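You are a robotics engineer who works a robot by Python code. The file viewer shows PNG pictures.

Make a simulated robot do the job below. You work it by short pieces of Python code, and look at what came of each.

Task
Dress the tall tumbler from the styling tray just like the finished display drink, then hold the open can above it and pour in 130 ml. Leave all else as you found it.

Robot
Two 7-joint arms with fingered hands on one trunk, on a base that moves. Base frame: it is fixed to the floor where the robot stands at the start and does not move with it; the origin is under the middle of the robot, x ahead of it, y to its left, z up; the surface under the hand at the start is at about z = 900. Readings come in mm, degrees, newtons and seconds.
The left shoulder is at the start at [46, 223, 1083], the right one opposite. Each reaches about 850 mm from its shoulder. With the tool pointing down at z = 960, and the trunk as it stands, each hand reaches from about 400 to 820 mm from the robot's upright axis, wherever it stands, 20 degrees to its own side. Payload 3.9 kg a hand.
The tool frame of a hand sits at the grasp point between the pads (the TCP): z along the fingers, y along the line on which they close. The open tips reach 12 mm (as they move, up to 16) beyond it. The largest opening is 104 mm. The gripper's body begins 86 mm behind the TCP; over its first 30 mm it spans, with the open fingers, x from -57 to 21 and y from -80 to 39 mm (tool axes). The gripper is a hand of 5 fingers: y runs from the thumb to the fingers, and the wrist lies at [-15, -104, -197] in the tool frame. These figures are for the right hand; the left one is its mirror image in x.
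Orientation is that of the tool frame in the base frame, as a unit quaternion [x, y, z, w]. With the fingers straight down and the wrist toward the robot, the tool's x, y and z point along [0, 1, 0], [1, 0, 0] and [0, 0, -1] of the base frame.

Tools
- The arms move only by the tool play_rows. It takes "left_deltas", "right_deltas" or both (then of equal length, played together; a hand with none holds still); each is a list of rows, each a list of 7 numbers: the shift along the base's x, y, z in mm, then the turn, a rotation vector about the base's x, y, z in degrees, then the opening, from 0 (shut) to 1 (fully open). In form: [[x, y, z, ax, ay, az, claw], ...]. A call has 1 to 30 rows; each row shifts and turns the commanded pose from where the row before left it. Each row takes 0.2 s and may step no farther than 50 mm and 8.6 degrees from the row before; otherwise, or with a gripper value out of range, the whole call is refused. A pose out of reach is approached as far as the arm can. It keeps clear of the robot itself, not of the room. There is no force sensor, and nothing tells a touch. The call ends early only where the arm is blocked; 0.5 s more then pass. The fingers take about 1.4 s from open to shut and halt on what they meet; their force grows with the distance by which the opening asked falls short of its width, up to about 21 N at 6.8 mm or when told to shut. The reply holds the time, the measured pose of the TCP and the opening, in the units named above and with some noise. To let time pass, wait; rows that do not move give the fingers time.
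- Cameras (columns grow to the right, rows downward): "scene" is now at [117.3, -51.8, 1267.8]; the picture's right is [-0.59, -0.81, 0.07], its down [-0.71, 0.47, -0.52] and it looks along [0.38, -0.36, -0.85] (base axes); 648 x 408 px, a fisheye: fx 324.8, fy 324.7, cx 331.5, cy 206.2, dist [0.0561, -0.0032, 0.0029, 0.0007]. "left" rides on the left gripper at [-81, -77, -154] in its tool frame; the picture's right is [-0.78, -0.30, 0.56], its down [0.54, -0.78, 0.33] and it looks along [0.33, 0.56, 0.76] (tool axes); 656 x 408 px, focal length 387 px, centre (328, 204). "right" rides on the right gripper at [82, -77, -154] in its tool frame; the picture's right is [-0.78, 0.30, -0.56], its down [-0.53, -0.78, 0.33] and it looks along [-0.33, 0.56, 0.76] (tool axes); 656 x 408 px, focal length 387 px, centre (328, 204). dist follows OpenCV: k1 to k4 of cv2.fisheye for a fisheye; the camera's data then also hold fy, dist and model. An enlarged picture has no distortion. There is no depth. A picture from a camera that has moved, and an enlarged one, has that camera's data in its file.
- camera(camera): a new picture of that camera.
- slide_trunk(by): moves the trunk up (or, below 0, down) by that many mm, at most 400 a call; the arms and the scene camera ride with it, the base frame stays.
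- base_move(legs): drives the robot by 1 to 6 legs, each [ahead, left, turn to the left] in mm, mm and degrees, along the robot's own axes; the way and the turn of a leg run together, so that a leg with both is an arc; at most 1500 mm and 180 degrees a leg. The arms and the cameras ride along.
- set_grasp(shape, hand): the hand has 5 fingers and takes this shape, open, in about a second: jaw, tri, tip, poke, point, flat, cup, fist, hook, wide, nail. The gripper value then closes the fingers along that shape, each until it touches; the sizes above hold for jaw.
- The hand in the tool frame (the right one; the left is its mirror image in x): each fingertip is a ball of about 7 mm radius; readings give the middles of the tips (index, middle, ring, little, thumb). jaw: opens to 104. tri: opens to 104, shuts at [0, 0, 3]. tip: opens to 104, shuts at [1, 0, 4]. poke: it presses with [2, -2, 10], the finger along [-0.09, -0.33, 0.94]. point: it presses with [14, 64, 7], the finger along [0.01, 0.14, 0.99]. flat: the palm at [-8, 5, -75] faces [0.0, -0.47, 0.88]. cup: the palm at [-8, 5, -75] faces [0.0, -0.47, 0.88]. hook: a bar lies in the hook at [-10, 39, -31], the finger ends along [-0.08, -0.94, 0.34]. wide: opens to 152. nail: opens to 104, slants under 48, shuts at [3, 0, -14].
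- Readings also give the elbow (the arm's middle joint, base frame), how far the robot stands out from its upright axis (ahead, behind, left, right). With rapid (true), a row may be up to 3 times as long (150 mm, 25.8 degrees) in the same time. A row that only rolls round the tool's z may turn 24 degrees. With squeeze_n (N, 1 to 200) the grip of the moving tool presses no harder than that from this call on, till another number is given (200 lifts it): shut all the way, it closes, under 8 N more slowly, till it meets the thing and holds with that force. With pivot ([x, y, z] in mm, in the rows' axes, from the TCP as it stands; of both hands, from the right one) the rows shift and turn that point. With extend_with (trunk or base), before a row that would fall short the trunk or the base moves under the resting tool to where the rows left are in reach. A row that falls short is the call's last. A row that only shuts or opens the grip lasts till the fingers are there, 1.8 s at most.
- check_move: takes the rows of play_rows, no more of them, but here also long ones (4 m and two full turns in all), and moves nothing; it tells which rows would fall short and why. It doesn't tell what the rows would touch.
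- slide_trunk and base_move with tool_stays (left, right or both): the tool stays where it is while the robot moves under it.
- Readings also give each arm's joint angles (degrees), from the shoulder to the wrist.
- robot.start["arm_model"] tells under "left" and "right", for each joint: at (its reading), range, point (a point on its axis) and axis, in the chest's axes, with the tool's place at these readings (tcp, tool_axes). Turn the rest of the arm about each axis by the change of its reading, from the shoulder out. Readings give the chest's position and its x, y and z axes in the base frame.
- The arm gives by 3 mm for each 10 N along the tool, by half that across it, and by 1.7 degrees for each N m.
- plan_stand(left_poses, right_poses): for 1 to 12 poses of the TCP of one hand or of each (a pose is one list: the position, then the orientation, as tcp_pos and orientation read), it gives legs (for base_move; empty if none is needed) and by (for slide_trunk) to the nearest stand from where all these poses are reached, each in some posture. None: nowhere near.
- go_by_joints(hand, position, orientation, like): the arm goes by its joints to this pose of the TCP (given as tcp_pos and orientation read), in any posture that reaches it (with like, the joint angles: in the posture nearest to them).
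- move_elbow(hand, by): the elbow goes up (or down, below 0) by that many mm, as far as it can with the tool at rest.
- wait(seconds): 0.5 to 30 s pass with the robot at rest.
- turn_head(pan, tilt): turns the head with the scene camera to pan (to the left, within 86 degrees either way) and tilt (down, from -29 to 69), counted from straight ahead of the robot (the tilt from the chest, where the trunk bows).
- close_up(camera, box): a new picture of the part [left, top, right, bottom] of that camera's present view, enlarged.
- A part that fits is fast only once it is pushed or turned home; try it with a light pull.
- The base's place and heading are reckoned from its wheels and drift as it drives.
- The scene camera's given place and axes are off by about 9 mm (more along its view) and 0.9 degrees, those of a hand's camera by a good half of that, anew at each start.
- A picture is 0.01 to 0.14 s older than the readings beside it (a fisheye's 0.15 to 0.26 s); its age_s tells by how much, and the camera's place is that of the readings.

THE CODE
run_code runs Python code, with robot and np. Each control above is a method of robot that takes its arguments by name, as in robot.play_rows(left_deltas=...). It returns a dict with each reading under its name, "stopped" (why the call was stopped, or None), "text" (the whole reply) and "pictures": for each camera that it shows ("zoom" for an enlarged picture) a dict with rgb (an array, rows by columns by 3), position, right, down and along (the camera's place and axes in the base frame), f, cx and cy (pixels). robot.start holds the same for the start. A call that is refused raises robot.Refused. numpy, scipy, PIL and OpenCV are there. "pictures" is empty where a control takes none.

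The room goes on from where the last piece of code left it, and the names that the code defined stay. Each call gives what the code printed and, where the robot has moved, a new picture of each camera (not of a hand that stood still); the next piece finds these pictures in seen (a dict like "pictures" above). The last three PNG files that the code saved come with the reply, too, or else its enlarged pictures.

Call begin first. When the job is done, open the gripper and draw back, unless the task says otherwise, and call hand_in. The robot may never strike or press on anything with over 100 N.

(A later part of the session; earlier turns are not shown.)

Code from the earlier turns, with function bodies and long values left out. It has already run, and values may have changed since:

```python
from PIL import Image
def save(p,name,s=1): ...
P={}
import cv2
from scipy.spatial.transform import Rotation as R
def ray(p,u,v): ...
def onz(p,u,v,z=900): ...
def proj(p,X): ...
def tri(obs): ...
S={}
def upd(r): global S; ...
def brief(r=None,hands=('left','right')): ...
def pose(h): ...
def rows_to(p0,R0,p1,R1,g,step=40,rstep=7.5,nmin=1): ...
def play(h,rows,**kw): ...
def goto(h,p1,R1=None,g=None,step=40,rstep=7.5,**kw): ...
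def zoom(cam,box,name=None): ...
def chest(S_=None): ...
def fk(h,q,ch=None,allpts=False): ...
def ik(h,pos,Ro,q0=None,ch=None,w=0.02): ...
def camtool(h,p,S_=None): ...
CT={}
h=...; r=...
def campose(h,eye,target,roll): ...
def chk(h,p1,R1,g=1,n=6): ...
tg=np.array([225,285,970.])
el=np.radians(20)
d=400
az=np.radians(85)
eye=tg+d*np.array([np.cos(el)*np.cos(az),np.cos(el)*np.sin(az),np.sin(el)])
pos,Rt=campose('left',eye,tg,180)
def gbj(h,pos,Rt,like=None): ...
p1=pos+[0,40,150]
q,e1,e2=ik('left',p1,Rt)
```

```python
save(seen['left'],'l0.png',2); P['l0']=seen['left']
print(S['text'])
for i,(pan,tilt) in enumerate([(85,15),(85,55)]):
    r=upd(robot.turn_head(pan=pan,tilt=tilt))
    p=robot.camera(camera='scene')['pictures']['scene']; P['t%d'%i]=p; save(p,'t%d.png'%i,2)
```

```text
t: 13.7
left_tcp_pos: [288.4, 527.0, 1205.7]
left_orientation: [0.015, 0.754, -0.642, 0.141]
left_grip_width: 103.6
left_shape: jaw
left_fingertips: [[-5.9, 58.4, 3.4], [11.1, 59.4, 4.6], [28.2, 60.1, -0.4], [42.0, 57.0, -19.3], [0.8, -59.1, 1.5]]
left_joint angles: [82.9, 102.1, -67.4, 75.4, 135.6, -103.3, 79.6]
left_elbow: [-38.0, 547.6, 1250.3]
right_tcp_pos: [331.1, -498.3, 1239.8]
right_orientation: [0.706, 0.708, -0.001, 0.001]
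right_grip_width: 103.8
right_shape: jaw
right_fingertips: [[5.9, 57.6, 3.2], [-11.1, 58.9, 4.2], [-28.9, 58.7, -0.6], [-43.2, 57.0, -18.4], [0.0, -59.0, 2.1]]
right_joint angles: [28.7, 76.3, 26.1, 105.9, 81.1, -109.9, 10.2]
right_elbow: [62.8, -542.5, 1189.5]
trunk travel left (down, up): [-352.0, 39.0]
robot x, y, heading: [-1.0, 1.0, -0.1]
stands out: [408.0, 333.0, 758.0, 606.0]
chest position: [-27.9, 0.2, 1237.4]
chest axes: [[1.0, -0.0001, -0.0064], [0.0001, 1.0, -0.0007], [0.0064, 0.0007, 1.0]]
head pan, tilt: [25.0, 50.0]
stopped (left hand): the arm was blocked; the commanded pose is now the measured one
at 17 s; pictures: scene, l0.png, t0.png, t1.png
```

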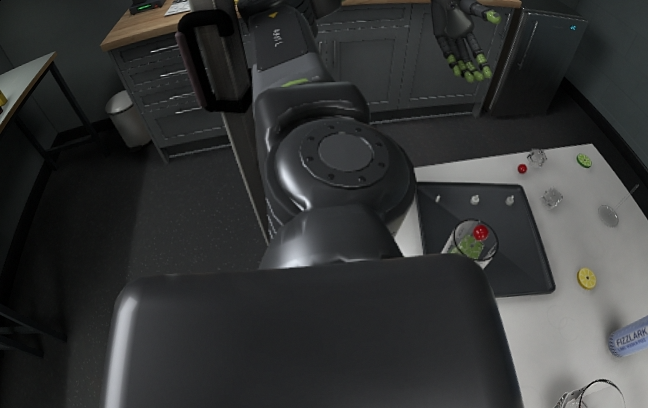

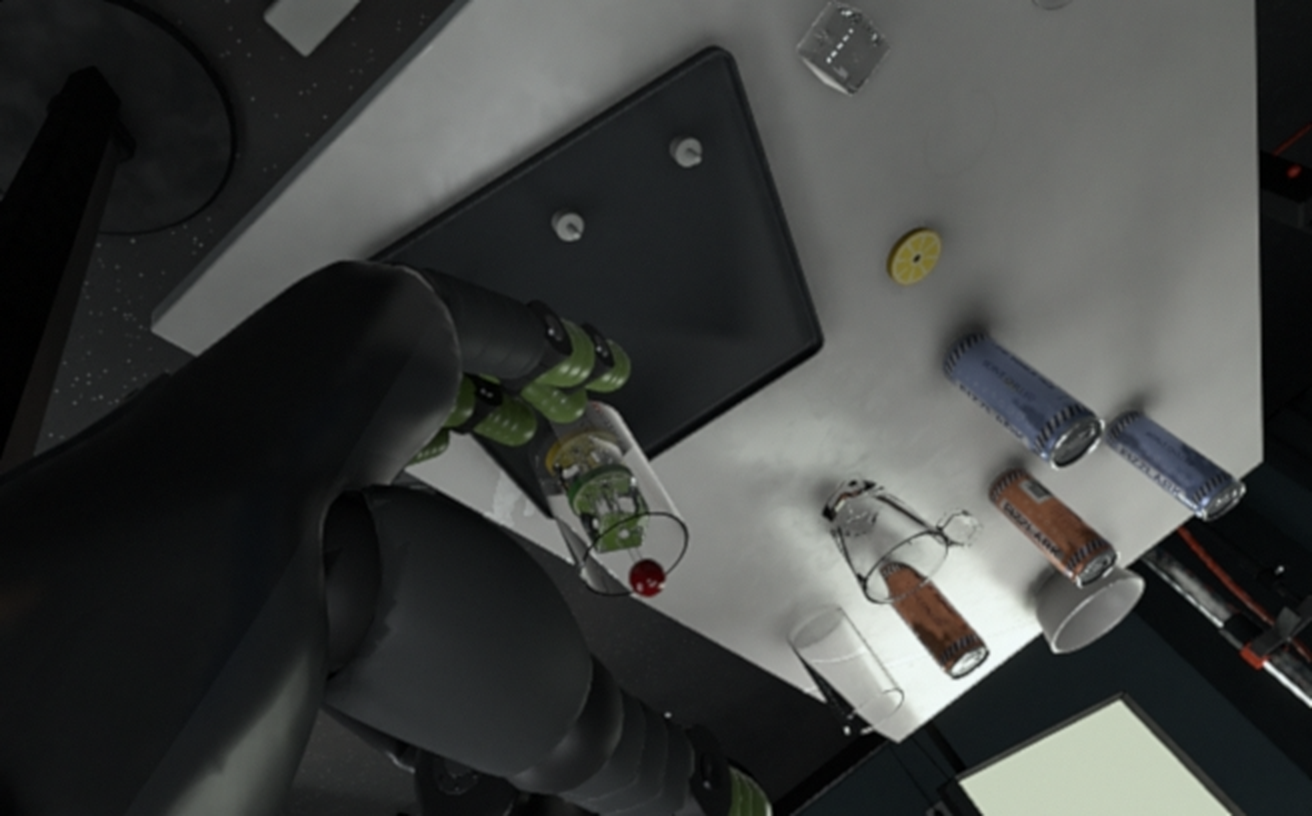

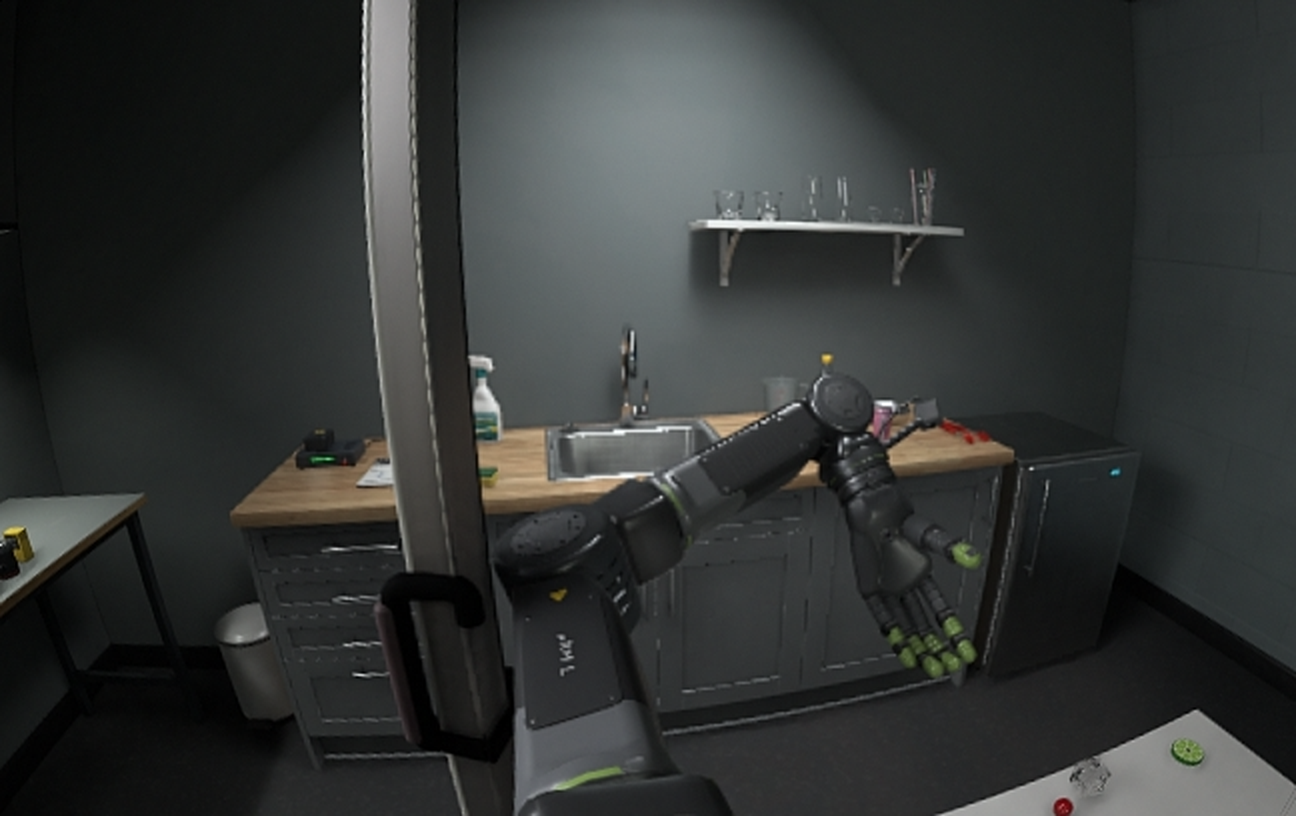

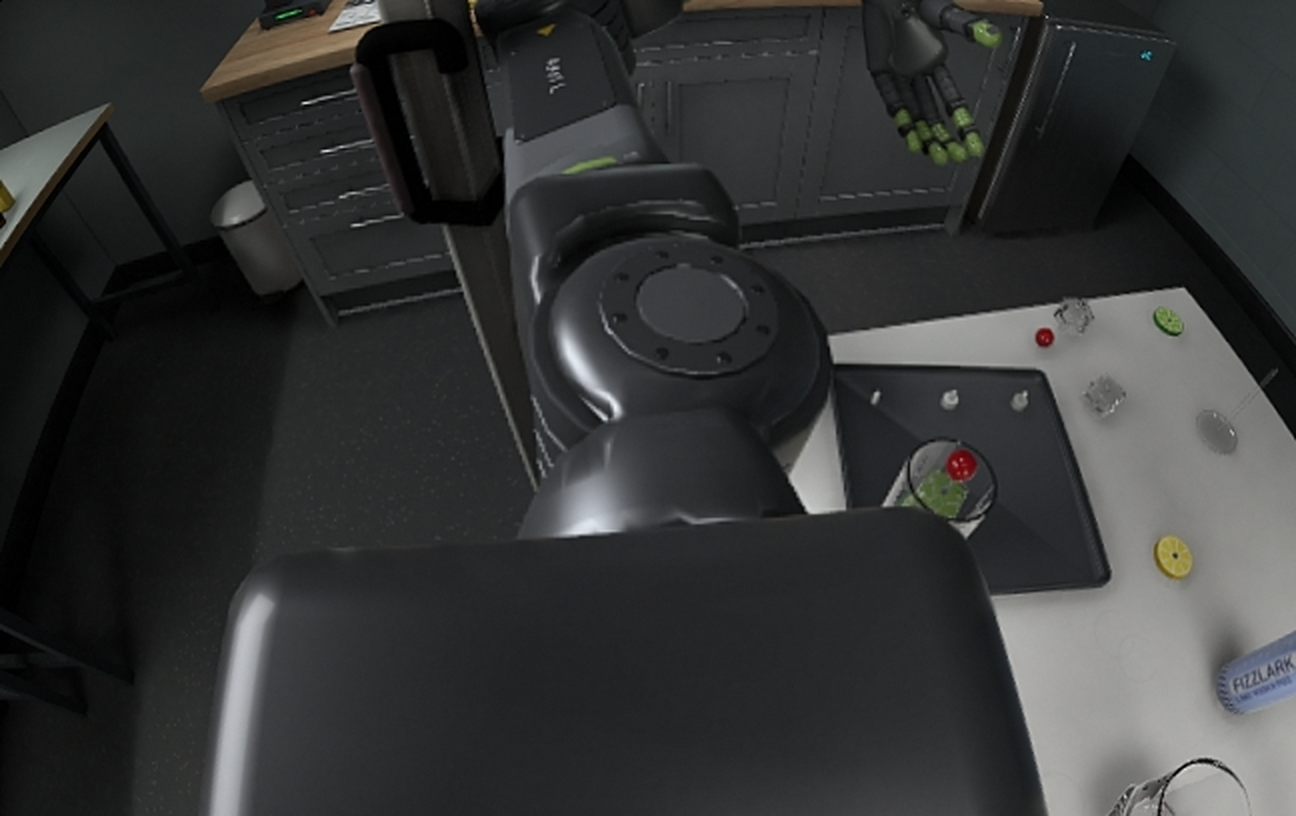

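```python
print('column foot',onz(P['l0'],52,52,40), 'foot edge',onz(P['l0'],118,65,20),onz(P['l0'],65,117,20))
print('table foot',onz(P['l0'],150,15,20), 'table corner',onz(P['l0'],76,163,900))
p=P['t0']
for u,v in [(364,100),(458,100),(400,500),(485,500)]:
    o,d=ray(p,u/2,v/2); print(o,d.round(3).tolist(), o+d*(500-o[1])/d[1])
pos,Rt=pose('left')
goto('left',pos+[90,0,0],step=20); brief(hands=['left'])
for i,(pan,tilt) in enumerate([(-85,20),(-35,20)]):
    r=upd(robot.turn_head(pan=pan,tilt=tilt))
    p=robot.camera(camera='scene')['pictures']['scene']; P['u%d'%i]=p; save(p,'u%d.png'%i,2)
```

```text
column foot [-81.2 519.7  40. ] foot edge [ 13.  393.2  20. ] [-216.   376.2   20. ]
table foot [182.9 438.5  20. ] table corner [114.5 538.9 900. ]
[   2.4  106.4 1495.8] [-0.339, 0.915, 0.219] [-143.3  500.  1590. ]
[   2.4  106.4 1495.8] [-0.21, 0.954, 0.216] [ -84.3  500.  1584.8]
[   2.4  106.4 1495.8] [-0.316, 0.878, -0.359] [-139.2  500.  1334.9]
[   2.4  106.4 1495.8] [-0.192, 0.908, -0.373] [ -81.  500. 1334.]
t 18.2 stopped None
left [379.8, 525.5, 1207.6] [0.015, 0.754, -0.642, 0.142] w 103.6 J [83.4, 85.5, -62.0, 60.7, 127.3, -105.2, 81.7] elb [55.9, 544.7, 1242.5]
at 23 s; pictures: scene, left, u0.png, u1.png
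```

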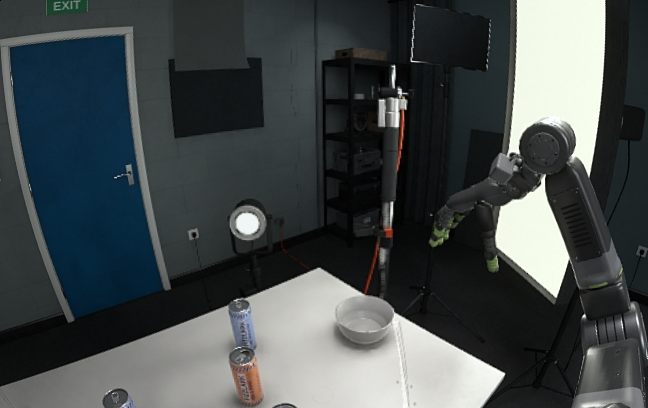

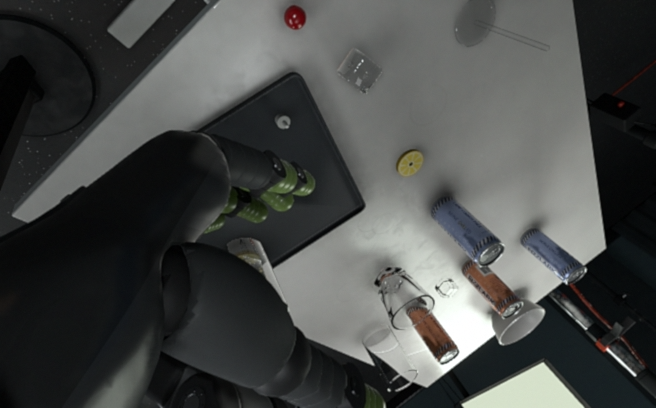

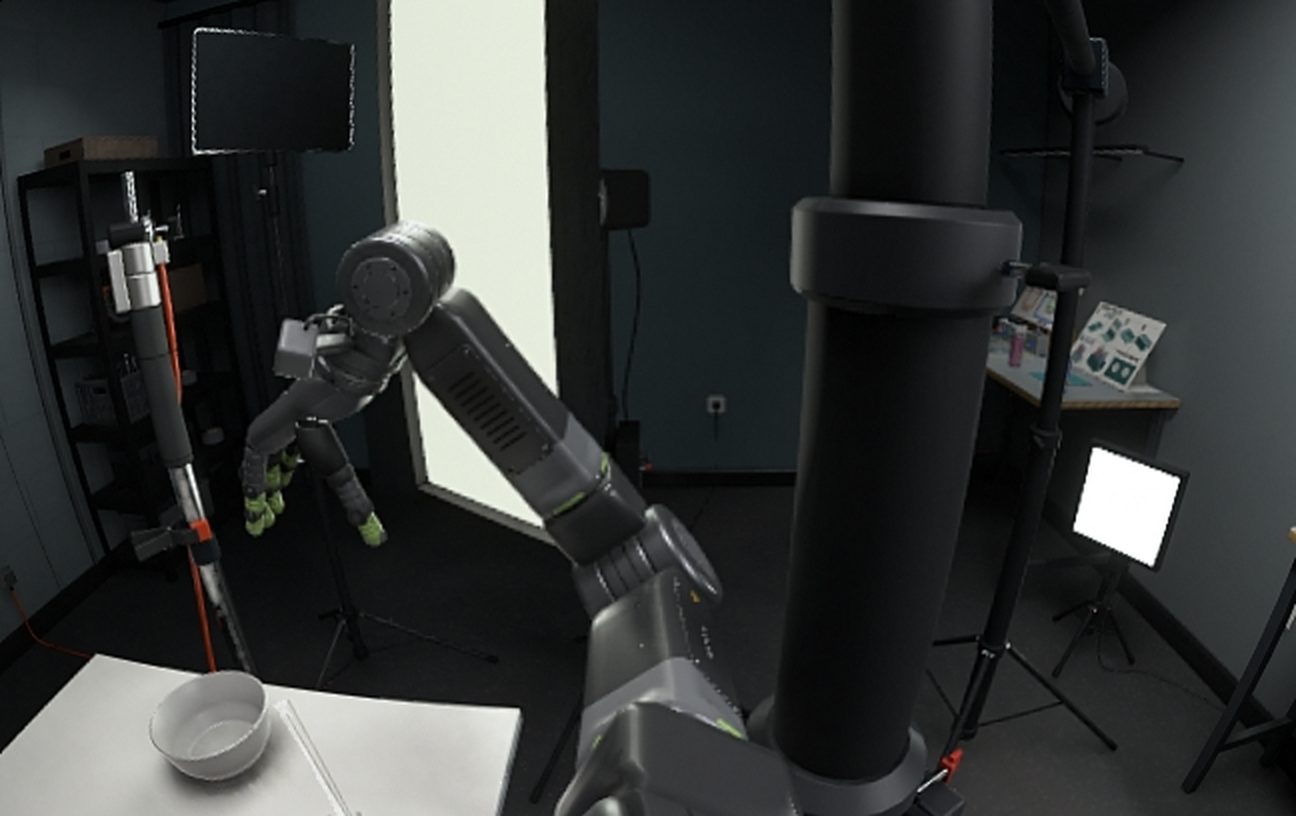

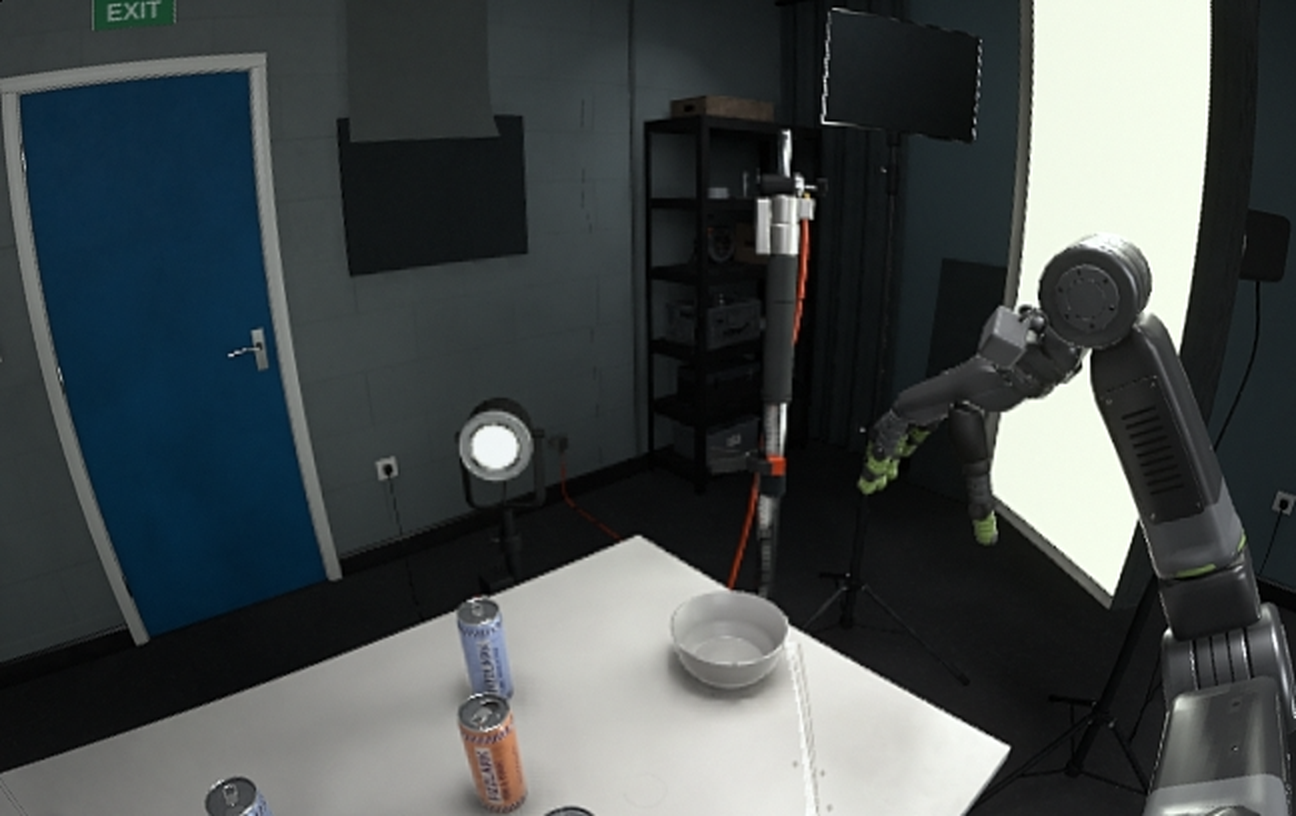

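```python
r=upd(robot.turn_head(pan=-60,tilt=30))
p=robot.camera(camera='scene')['pictures']['scene']; P['u2']=p; save(p,'u2.png',2)
for az in (30,45,60):
  for roll in (135,160,180,200):
    tg=np.array([225,285,970.]); el=np.radians(20); d=400
    eye=tg+d*np.array([np.cos(el)*np.cos(np.radians(az)),np.cos(el)*np.sin(np.radians(az)),np.sin(el)])
    pos,Rt=campose('left',eye,tg,roll); q,e1,e2=ik('left',pos,Rt)
    print(az,roll,pos,'wrist',pos+Rt.apply([15,-104,-197]),q,round(e1),round(e2),'elbow',fk('left',q,allpts=True)[2][3])
```

```text
30 135 [ 403.5  360.3 1068.3] wrist [ 521.   482.7 1213.4] [ 109.8   48.2 -136.5   57.3  146.2 -115.   112.1] 0 0 elbow [ 231.4  460.5 1298.8]
30 160 [ 394.5  370.7 1075.4] wrist [ 505.3  523.4 1194.8] [ 107.3   51.4 -136.5   54.2  151.  -115.    86.6] 0 0 elbow [ 220.7  473.1 1285.3]
30 180 [ 387.8  381.1 1076.9] wrist [ 500.7  550.6 1168.5] [ 106.7   49.5 -147.    50.1  162.  -115.    61.7] 3 1 elbow [ 227.5  467.7 1282.7]
30 200 [ 382.6  392.1 1074.3] wrist [ 503.7  569.4 1135.5] [ 102.6   51.9 -143.3   49.5  164.  -115.    43.8] 13 4 elbow [ 220.9  476.  1265.7]
45 135 [ 377.9  404.  1068.3] wrist [ 459.8  552.5 1213.4] [ 104.7   64.7 -118.3   63.7  139.  -115.   127.6] 0 0 elbow [ 164.2  514.3 1265.8]
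45 160 [ 366.5  411.6 1075.4] wrist [ 434.1  587.8 1194.8] [  94.5   70.  -104.9   62.7  139.2 -115.   104.9] 0 0 elbow [ 141.1  526.7 1240.5]
45 180 [ 357.4  420.  1076.9] wrist [ 422.5  612.9 1168.5] [  91.6   70.3 -106.5   58.4  144.9 -115.    82.4] 0 0 elbow [ 139.2  527.5 1233.2]
45 200 [ 349.5  429.2 1074.3] wrist [ 420.6  631.9 1135.5] [ 101.    64.1 -136.1   50.9  162.8 -115.    51.5] 0 0 elbow [ 166.2  514.3 1250.9]
60 135 [ 341.9  439.5 1068.3] wrist [ 382.6  604.2 1213.4] [  89.6   80.2  -93.3   72.6  134.9 -113.1  141.6] 0 0 elbow [  86.5  544.9 1233.9]
60 160 [ 328.9  444.  1075.4] wrist [ 348.6  631.6 1194.8] [  70.    84.8  -74.8   73.1  138.2 -109.6  116. ] 0 0 elbow [  58.5  550.  1223.9]
60 180 [ 318.   449.7 1076.9] wrist [ 330.9  652.9 1168.5] [  53.5   85.7  -62.4   70.2  143.4 -108.3   93.2] 0 0 elbow [  50.2  550.8 1218.2]
60 200 [ 307.9  456.6 1074.3] wrist [ 324.1  670.7 1135.5] [  38.5   83.1  -49.6   64.6  147.1 -110.6   71.5] 0 0 elbow [  54.7  548.8 1201.3]
at 24 s; pictures: scene, u2.png
```

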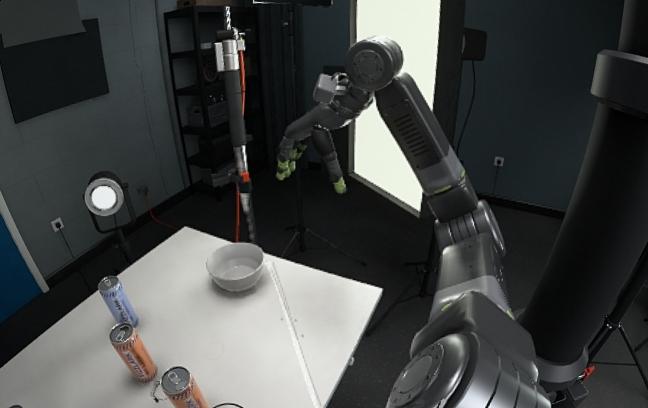

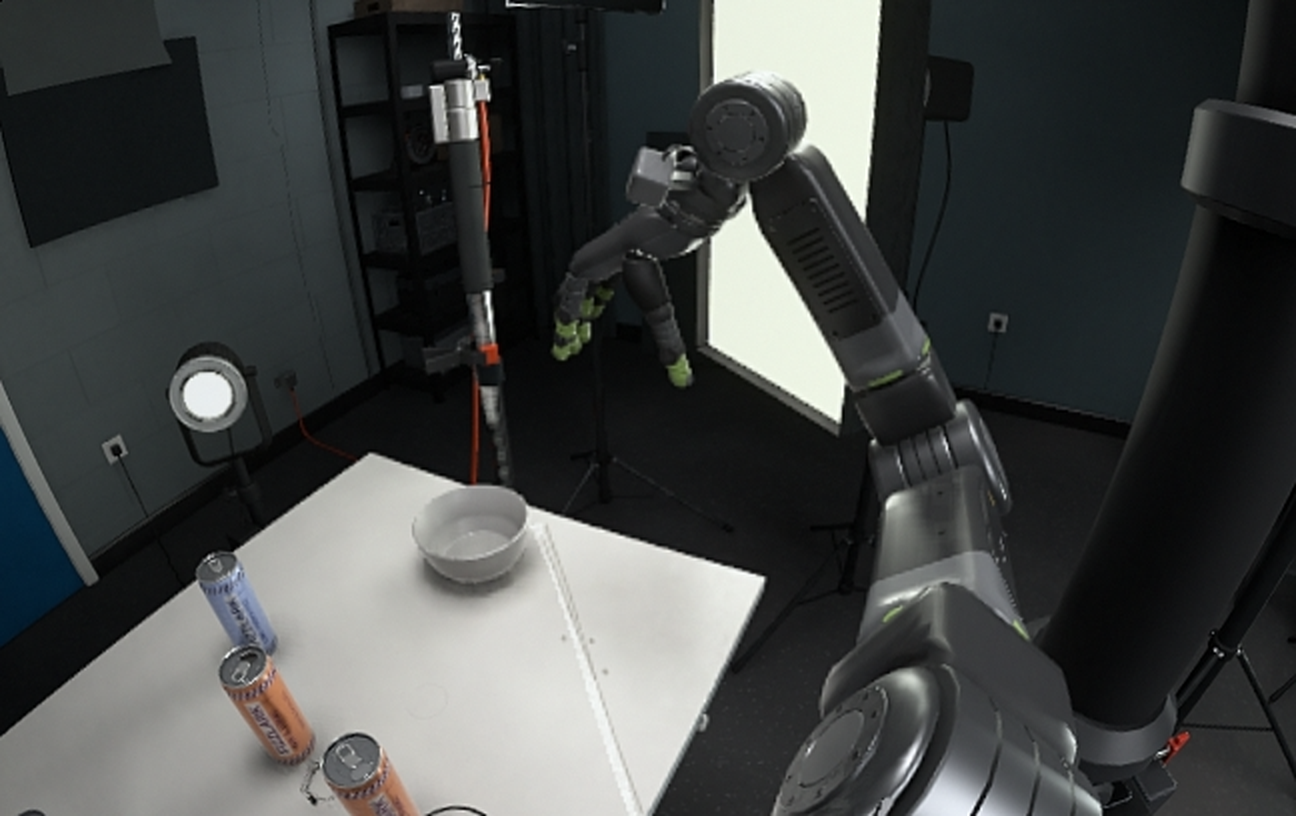

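```python
print('col collar left top',tri([(P['u0'],795/2,205/2),(P['u2'],1198/2,107/2)]))
print('col collar left bot',tri([(P['u0'],793/2,290/2),(P['u2'],1183/2,187/2)]))
print('pole clamp',tri([(P['u0'],203/2,532/2),(P['u1'],777/2,465/2),(P['u2'],490/2,354/2)]))
print('table corner',tri([(P['u0'],521/2,709/2),(P['u1'],1010/2,746/2),(P['u2'],766/2,577/2)]),onz(P['u2'],766/2,577/2),onz(P['u2'],371/2,453/2))
r=upd(robot.turn_head(pan=40,tilt=45))
tg=np.array([225,285,970.]); el=np.radians(20); d=400; az=np.radians(52)
eye=tg+d*np.array([np.cos(el)*np.cos(az),np.cos(el)*np.sin(az),np.sin(el)])
pos,Rt=campose('left',eye,tg,160)
t=chk('left',pos,Rt)
if t.startswith('every'):
    goto('left',pos,Rt,step=20,rstep=5); brief(hands=['left'])
```

```text
col collar left top (array([ -30.9, -406.4, 1478.6]), [0.7, 0.7])
col collar left bot (array([ -29. , -391.1, 1443.1]), [2.5, 2.5])
pole clamp (array([ 732.3, -739.5, 1047.3]), [6.1, 6.7, 0.7])
table corner (array([ 222.3, -654.9,  897.7]), [4.6, 6.0, 1.9]) [ 219.5 -651.7  900. ] [ 881.8 -576.4  900. ]
every row is in reach
left fingertips at the last pose, as now bent (base frame): [[321.0, 432.0, 1025.0], [307.0, 429.0, 1035.0], [293.0, 431.0, 1045.0], [282.0, 448.0, 1059.0], [388.0, 421.0, 1120.0]]
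t 28.8 stopped None
left [349.2, 428.0, 1074.6] [-0.257, 0.711, -0.622, -0.204] w 103.6 J [74.4, 76.6, -77.2, 66.5, 134.6, -115.8, 112.4] elb [101.7, 535.5, 1214.6]
at 29 s; pictures: scene, left
```

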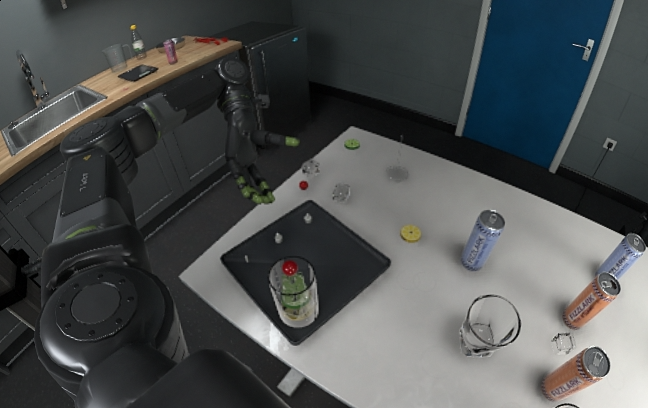

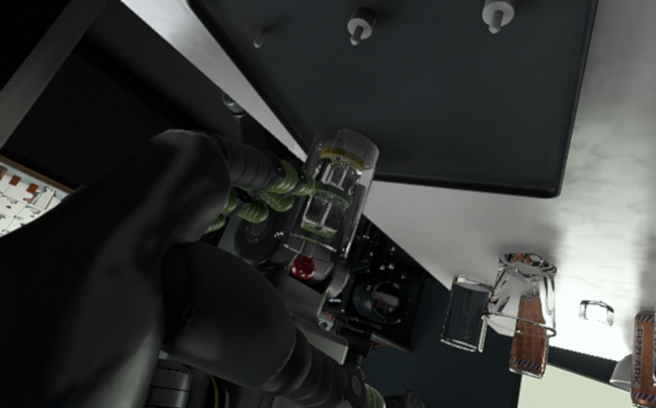

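```python
def enh(p,name,rot=0,gain=None,s=1.5,gamma=0.7):
    a=p['rgb'].astype(float)/255
    if gain is None: gain=1/max(np.percentile(a,99.5),0.2)
    a=np.clip(a*gain,0,1)**gamma
    im=Image.fromarray((a*255).astype(np.uint8))
    if s!=1: im=im.resize((int(im.width*s),int(im.height*s)),Image.LANCZOS)
    if rot: im=im.rotate(rot,expand=True,resample=Image.BICUBIC)
    im.save(name)
p=zoom('left',[255,115,405,295]); P['d1']=p; enh(p,'d1.png',180,s=2)
p=zoom('scene',[255,250,335,335]); P['d2']=p; enh(p,'d2.png',0,s=1.5)
```

```text
at 29 s; pictures: d1.png, d2.png
```

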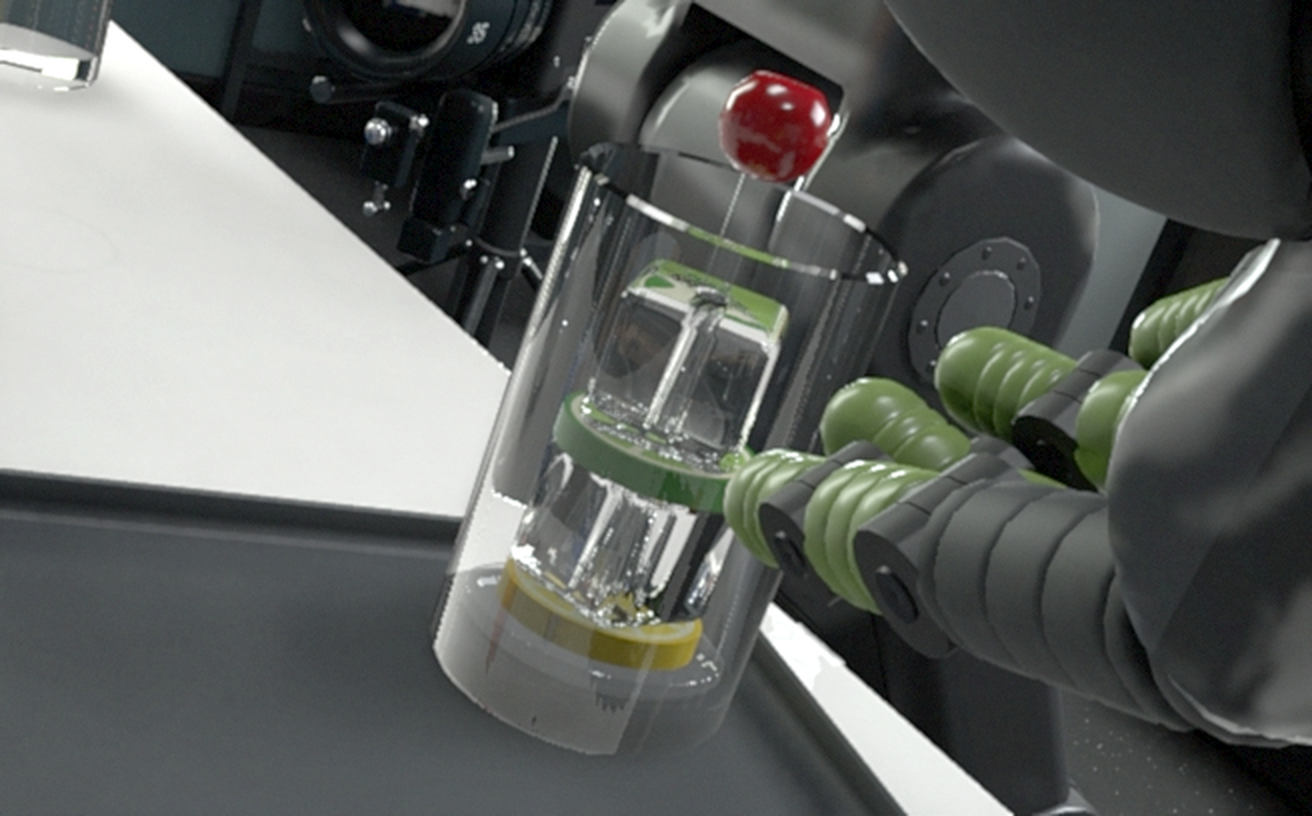

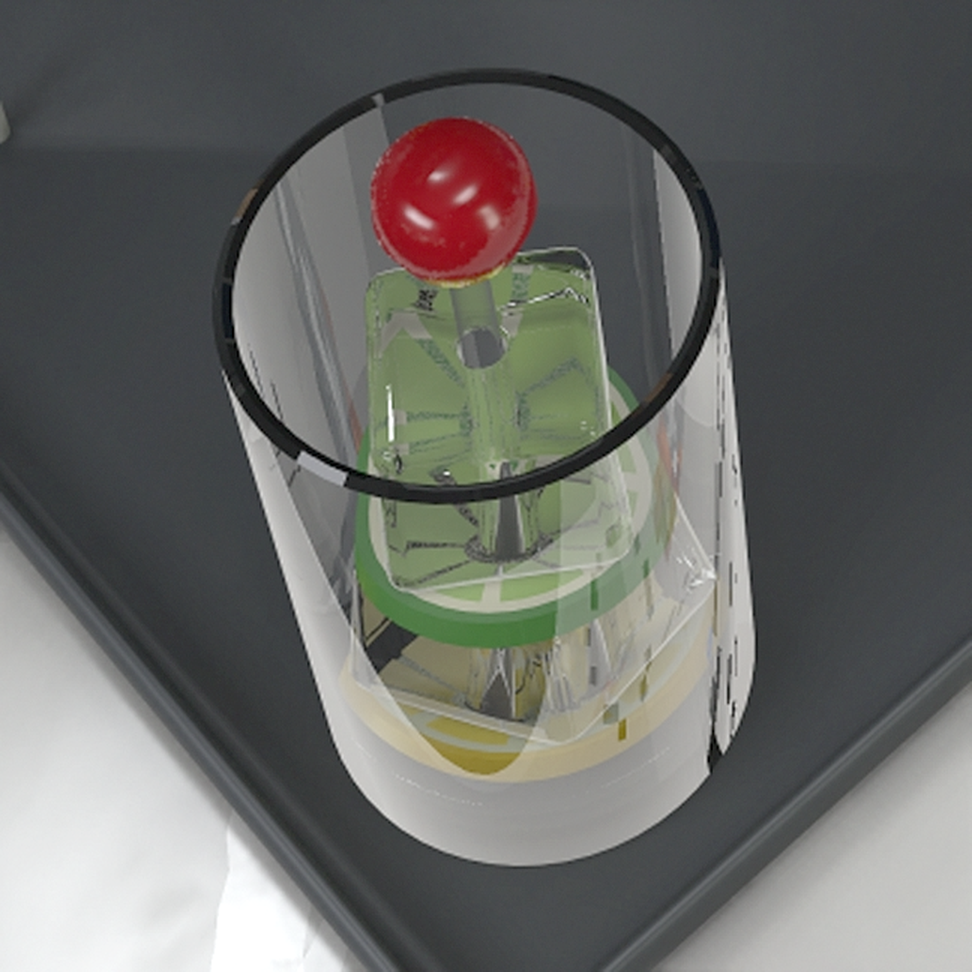

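```python
RD=R.from_matrix(np.array([[0,1,0],[1,0,0],[0,0,-1.]]).T)
def Rdown(yaw=0,pitch=0,roll=0):
    # yaw about base z; pitch about tool x (fingers lean forward when >0); roll about tool y
    return R.from_euler('z',yaw,degrees=True)*RD*R.from_euler('y',roll,degrees=True)*R.from_euler('x',-pitch,degrees=True)
print(Rdown(0,20).as_matrix().round(2).tolist())
pos,Rt=pose('left')
goto('left',pos+[30,0,90],step=25)
t=chk('left',[520,450,1130],Rdown(0),n=12)
```

```text
[[0.0, 0.94, 0.34], [1.0, 0.0, 0.0], [0.0, 0.34, -0.94]]
every row is in reach
left fingertips at the last pose, as now bent (base frame): [[578.0, 443.0, 1128.0], [579.0, 460.0, 1127.0], [580.0, 477.0, 1131.0], [577.0, 492.0, 1150.0], [461.0, 449.0, 1129.0]]
at 30 s; pictures: scene, left
```

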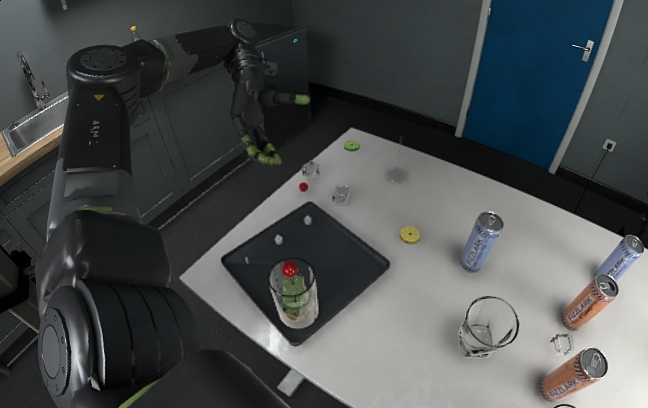

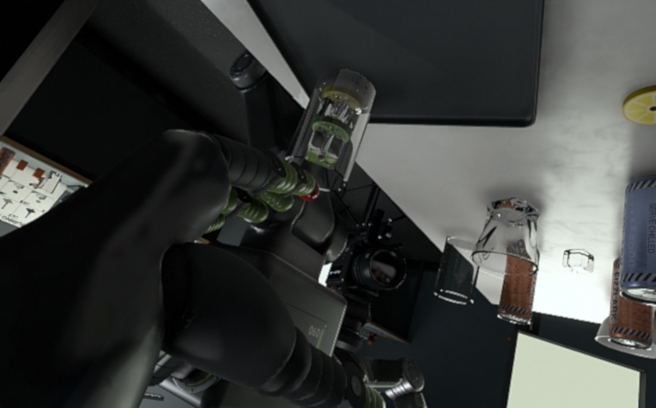

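```python
p=zoom('left',[270,55,400,215]); P['d3']=p; enh(p,'d3.png',180,s=2)
goto('left',[520,450,1130],Rdown(0),step=25,rstep=6); brief(hands=['left']); print(S['chest position'],S['trunk travel left (down, up)'])
```

```text
t 35.3 stopped None
left [521.8, 450.2, 1130.8] [0.709, 0.705, 0.0, 0.001] w 103.6 J [124.3, 70.5, -119.1, 88.4, 90.0, -57.8, 17.8] elb [121.4, 525.8, 1304.2]
[-28.9, -0.9, 1241.8] [-356.0, 35.0]
at 35 s; pictures: scene, left, d3.png
```

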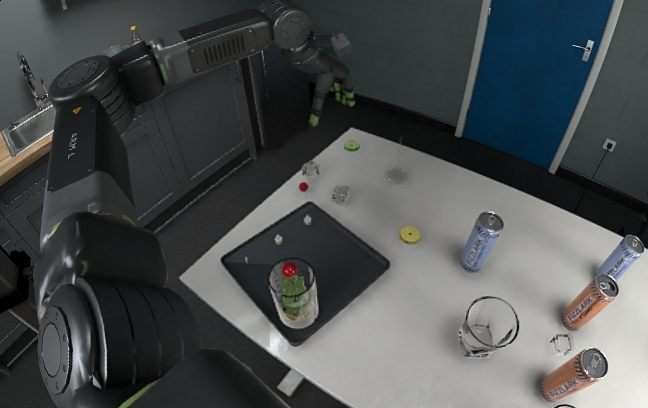

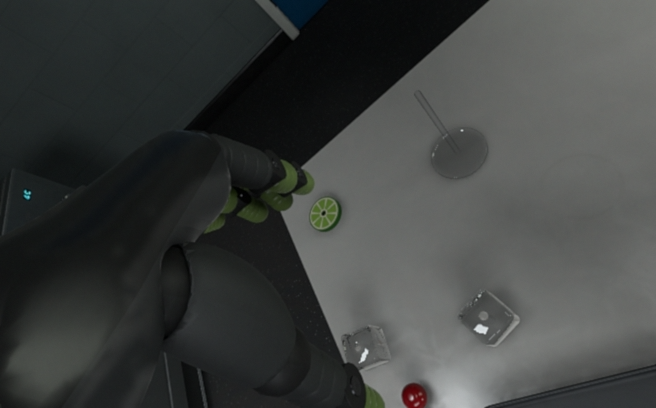

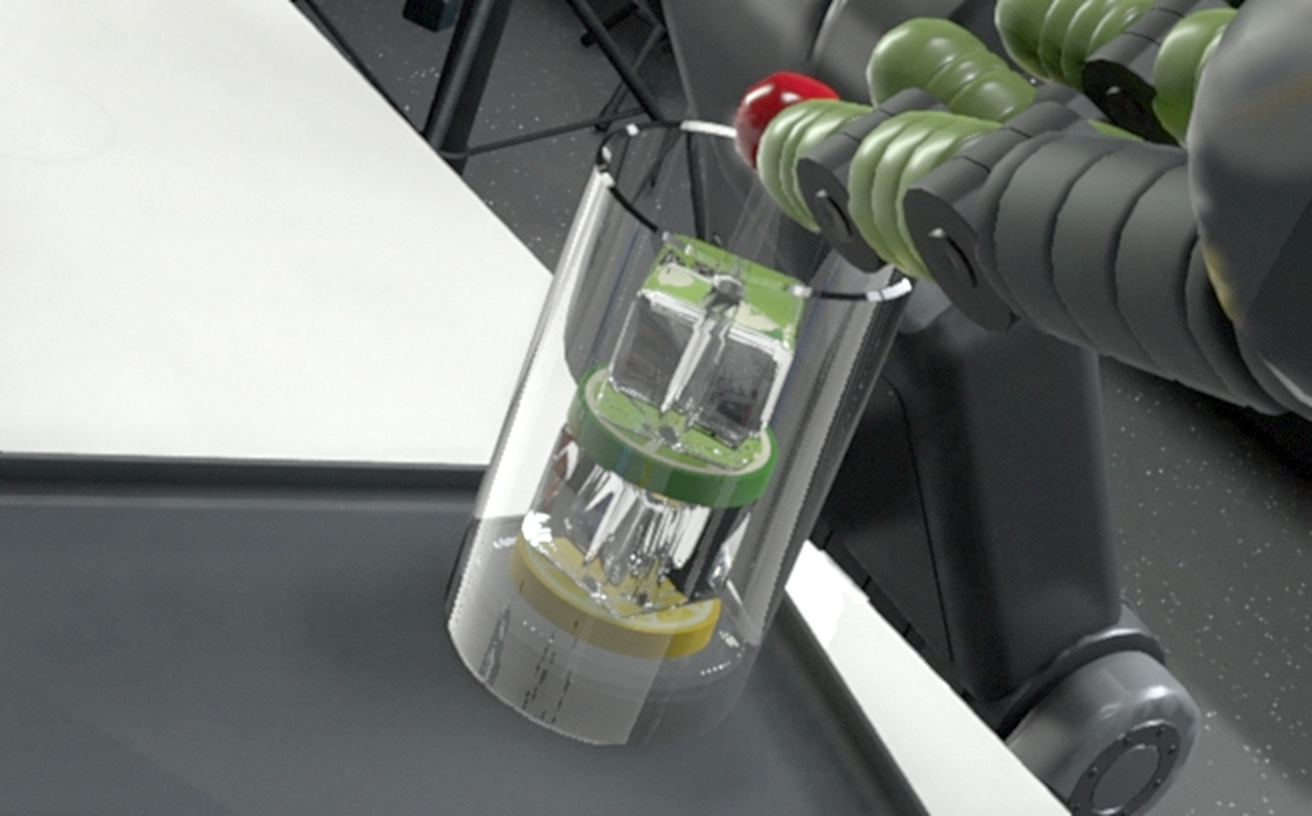

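```python
def zat(cam,p,X,half=30):
    u,v=proj(p,X); H,W=p['rgb'].shape[:2]
    hw=half*W/H if cam!='scene' else half
    l=int(np.clip(round(u-hw),0,W-2*hw)); t=int(np.clip(round(v-half),0,H-2*half))
    return zoom(cam,[l,t,int(l+2*hw),int(t+2*half)])
pl=seen['left']
a=zoom('left',[270,180,379,248]); enh(a,'a.png',s=1.5)
b=zoom('left',[330,280,536,408]); enh(b,'b.png',s=2)
c=zoom('left',[370,80,531,185]); enh(c,'c.png',s=2)
P['a1'],P['b1'],P['c1']=a,b,c
```

```text
at 35 s; pictures: a.png, b.png, c.png
```

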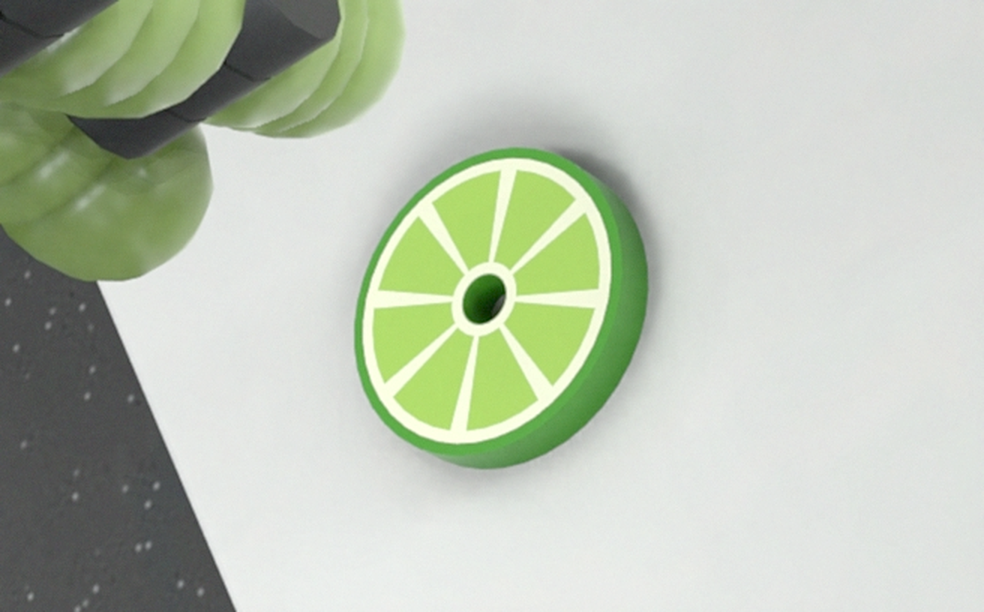

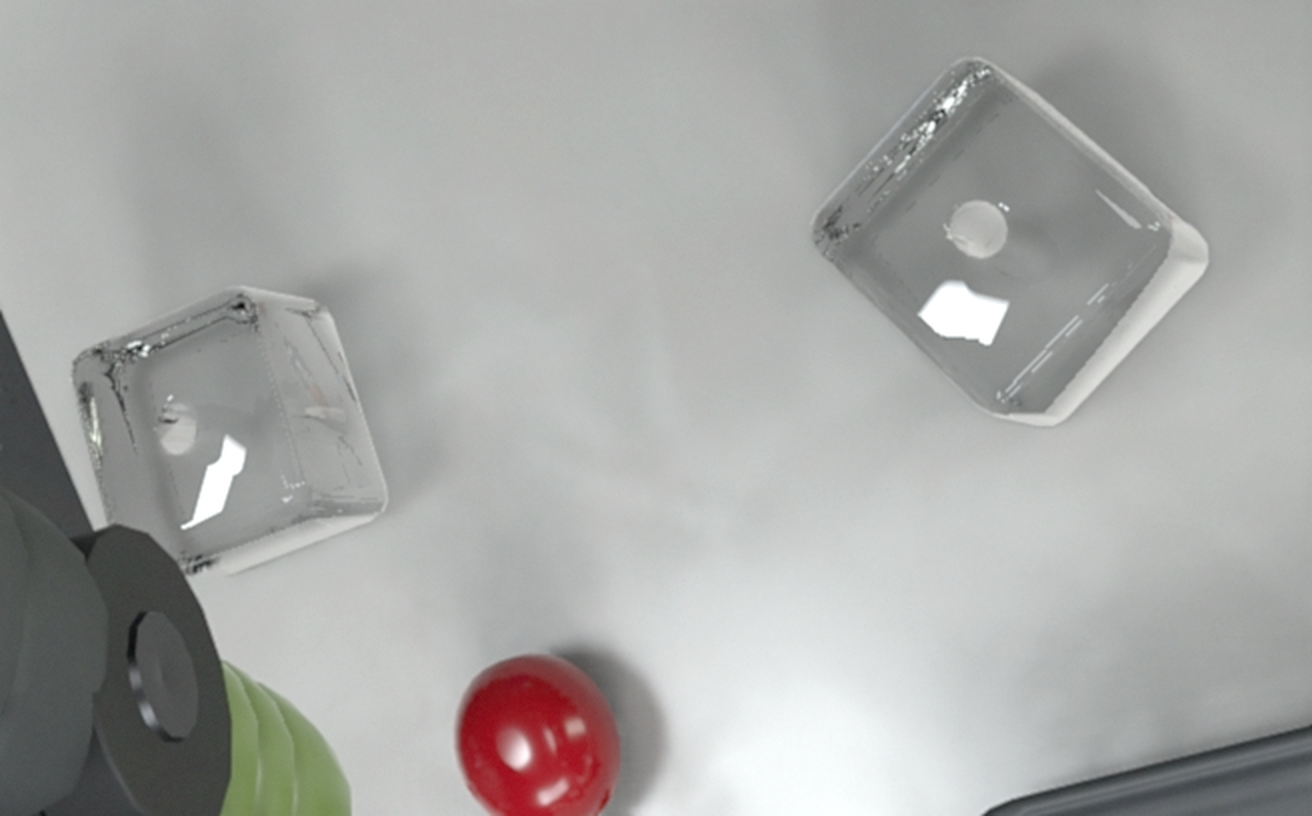

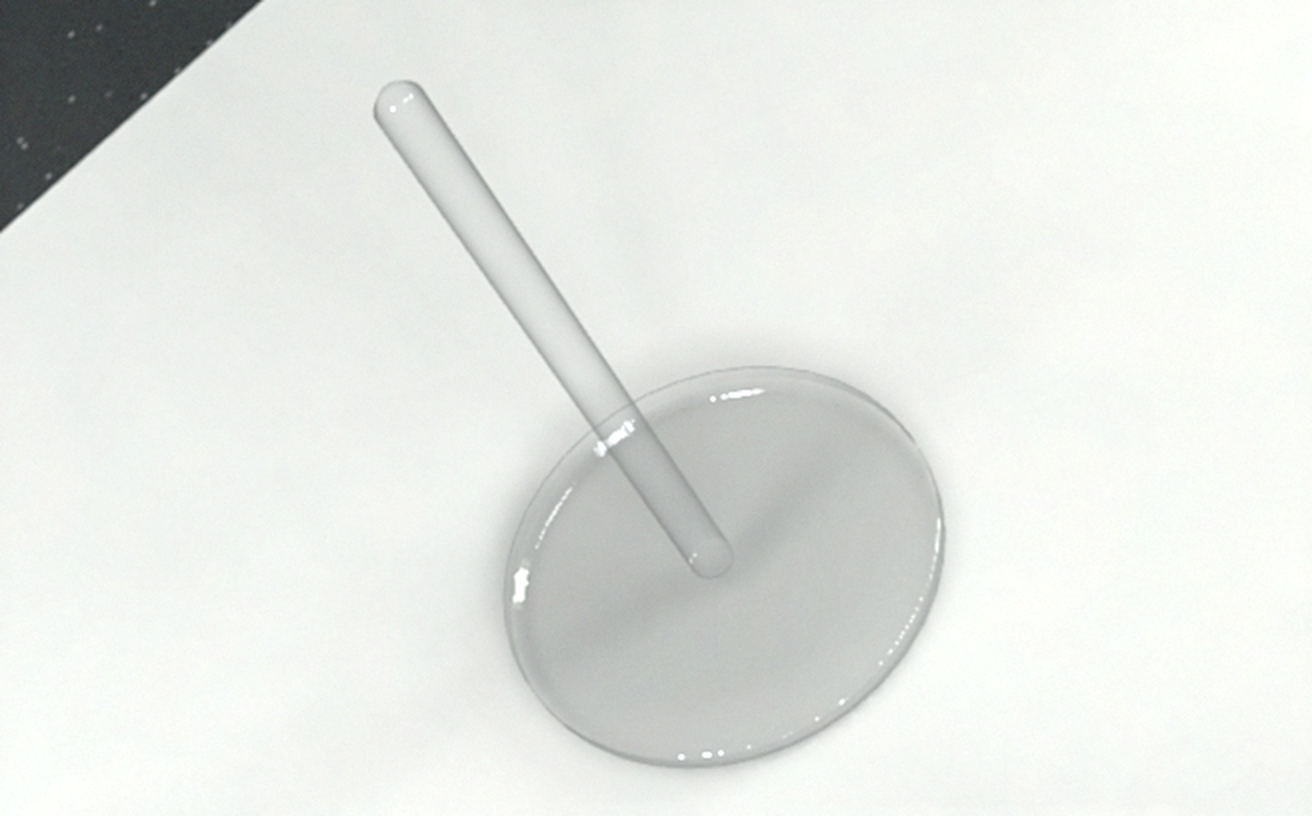

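```python
from scipy import ndimage as ndi
def det_cherry(p,near=None):
    a=p['rgb'].astype(float); s=a.sum(2)+15
    red=(a[...,0]-0.5*(a[...,1]+a[...,2]))
    m=(red/s>0.16)&(red>12)
    m=ndi.binary_fill_holes(ndi.binary_closing(m,iterations=2))
    lab,n=ndi.label(m)
    if n==0: return None
    i=1+np.argmax(ndi.sum(m,lab,range(1,n+1))); m=lab==i
    if m.sum()<300: return None
    if m[:3].any() or m[-3:].any() or m[:,:3].any() or m[:,-3:].any(): return None
    c=max(cv2.findContours(m.astype(np.uint8),cv2.RETR_EXTERNAL,cv2.CHAIN_APPROX_NONE)[0],key=len)[:,0,:]+0.5
    D=np.array([ray(p,u,v)[1] for u,v in c[::2]])
    w=np.ones(len(D))
    for it in range(6):
        x=np.linalg.lstsq(D*w[:,None],w,rcond=None)[0]; ax=x/np.linalg.norm(x); ang=np.arccos(np.clip(D@ax,-1,1)); 
        res=(ang-np.median(ang))*p['f']; w=1/np.sqrt(1+(res/0.7)**2)
    if np.percentile(abs(res),80)>2.0: return None
    u,v=proj(p,p['position']+ax*300); return u,v,np.median(ang)
def det_hole(p,kind,dbg=False):
    a=cv2.GaussianBlur(p['rgb'].astype(np.float32),(0,0),0.8); s=a.sum(2)+15
    # pith: white ring round the hole; the hole is the dark blob inside the slice
    sat=((a[...,0]+a[...,1])/2-a[...,2])/s
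    m=sat>0.09
    m=ndi.binary_fill_holes(ndi.binary_closing(m,iterations=6))
    lab,n=ndi.label(m)
    if n==0: return None
    best=None
    g=a[...,1]
    for i in range(1,n+1):
        mm=lab==i
        if mm.sum()<2000: continue
        hi=np.percentile(g[mm],85)
        dark=(g<hi*0.68)&mm
        l2,n2=ndi.label(dark)
        for j in range(1,n2+1):
            b=ndi.binary_fill_holes(l2==j); A=b.sum()
            if A<60 or A>mm.sum()*0.08: continue
            ring=ndi.binary_dilation(b,iterations=4)&~ndi.binary_dilation(b,iterations=2)
            sc=np.percentile(g[ring],15)/hi
            if sc>0.85 and np.median(a[...,2][ring])>0.55*hi and (best is None or A>best[0]): best=(A,b)
    if best is None: return None
    c=max(cv2.findContours(best[1].astype(np.uint8),cv2.RETR_EXTERNAL,cv2.CHAIN_APPROX_NONE)[0],key=len)
    (u,v),(d1,d2),an=cv2.fitEllipse(c)
    return u+0.5,v+0.5,(max(d1,d2)+1)/2/p['f']
print(det_hole(P['a1'],'lime'))
X0={'lime':np.array([691,510,908.]),'lemon':np.array([507,219,908.]),'cherry':np.array([470,505,911.])}
X0['lime']=onz(P['a1'],*det_hole(P['a1'],'lime')[:2],908); X0['cherry']=onz(pl,414,395,911); X0['lemon']=onz(seen['scene'],410,234,908); print(X0)
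OBS={'left':[],'right':[],'scene':[]}
TOOL={'left':[],'right':[]}
def collect(cam,names):
    r=upd(robot.wait(seconds=0.5))
    p=robot.camera(camera=cam)['pictures'][cam]
    if cam!='scene': TOOL[cam].append(camtool(cam,p))
    out=[]
    for n in names:
        X=X0[n]; u,v=proj(p,X); H,W=p['rgb'].shape[:2]
        if (X-p['position'])@p['along']<50 or not(15<u<W-15 and 15<v<H-15): continue
        dist=np.linalg.norm(X-p['position'])
        z=zat(cam,p,X,half=max(34,45*p['f']/dist))
        d=det_cherry(z) if n.startswith('cherry') else det_hole(z,n)
        if d is None: out.append(n+':none'); continue
        OBS[cam].append((n,{k:v for k,v in z.items() if k!='rgb'},d[0],d[1],d[2]))
        out.append('%s:%s r=%.2f'%(n,onz(z,d[0],d[1],X[2]),d[2]*dist))
    print(cam,out); return p
collect('left',X0);collect('scene',X0);
```

```text
(323.0132141113281, 199.66885375976562, 0.00769169665446405)
{'lime': array([713.4, 542.4, 908. ]), 'lemon': array([513.7, 216.2, 908. ]), 'cherry': array([484.7, 519.4, 911. ])}
left ['lime:[713.2 542.4 908. ] r=3.80']
scene ['lime:[699.6 518.1 908. ] r=3.85', 'lemon:[514.  214.6 908. ] r=3.92', 'cherry:[474.2 496.6 911. ] r=11.34']
at 36 s; pictures: scene, 070_zoom.png, 071_zoom.png, 072_zoom.png
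```

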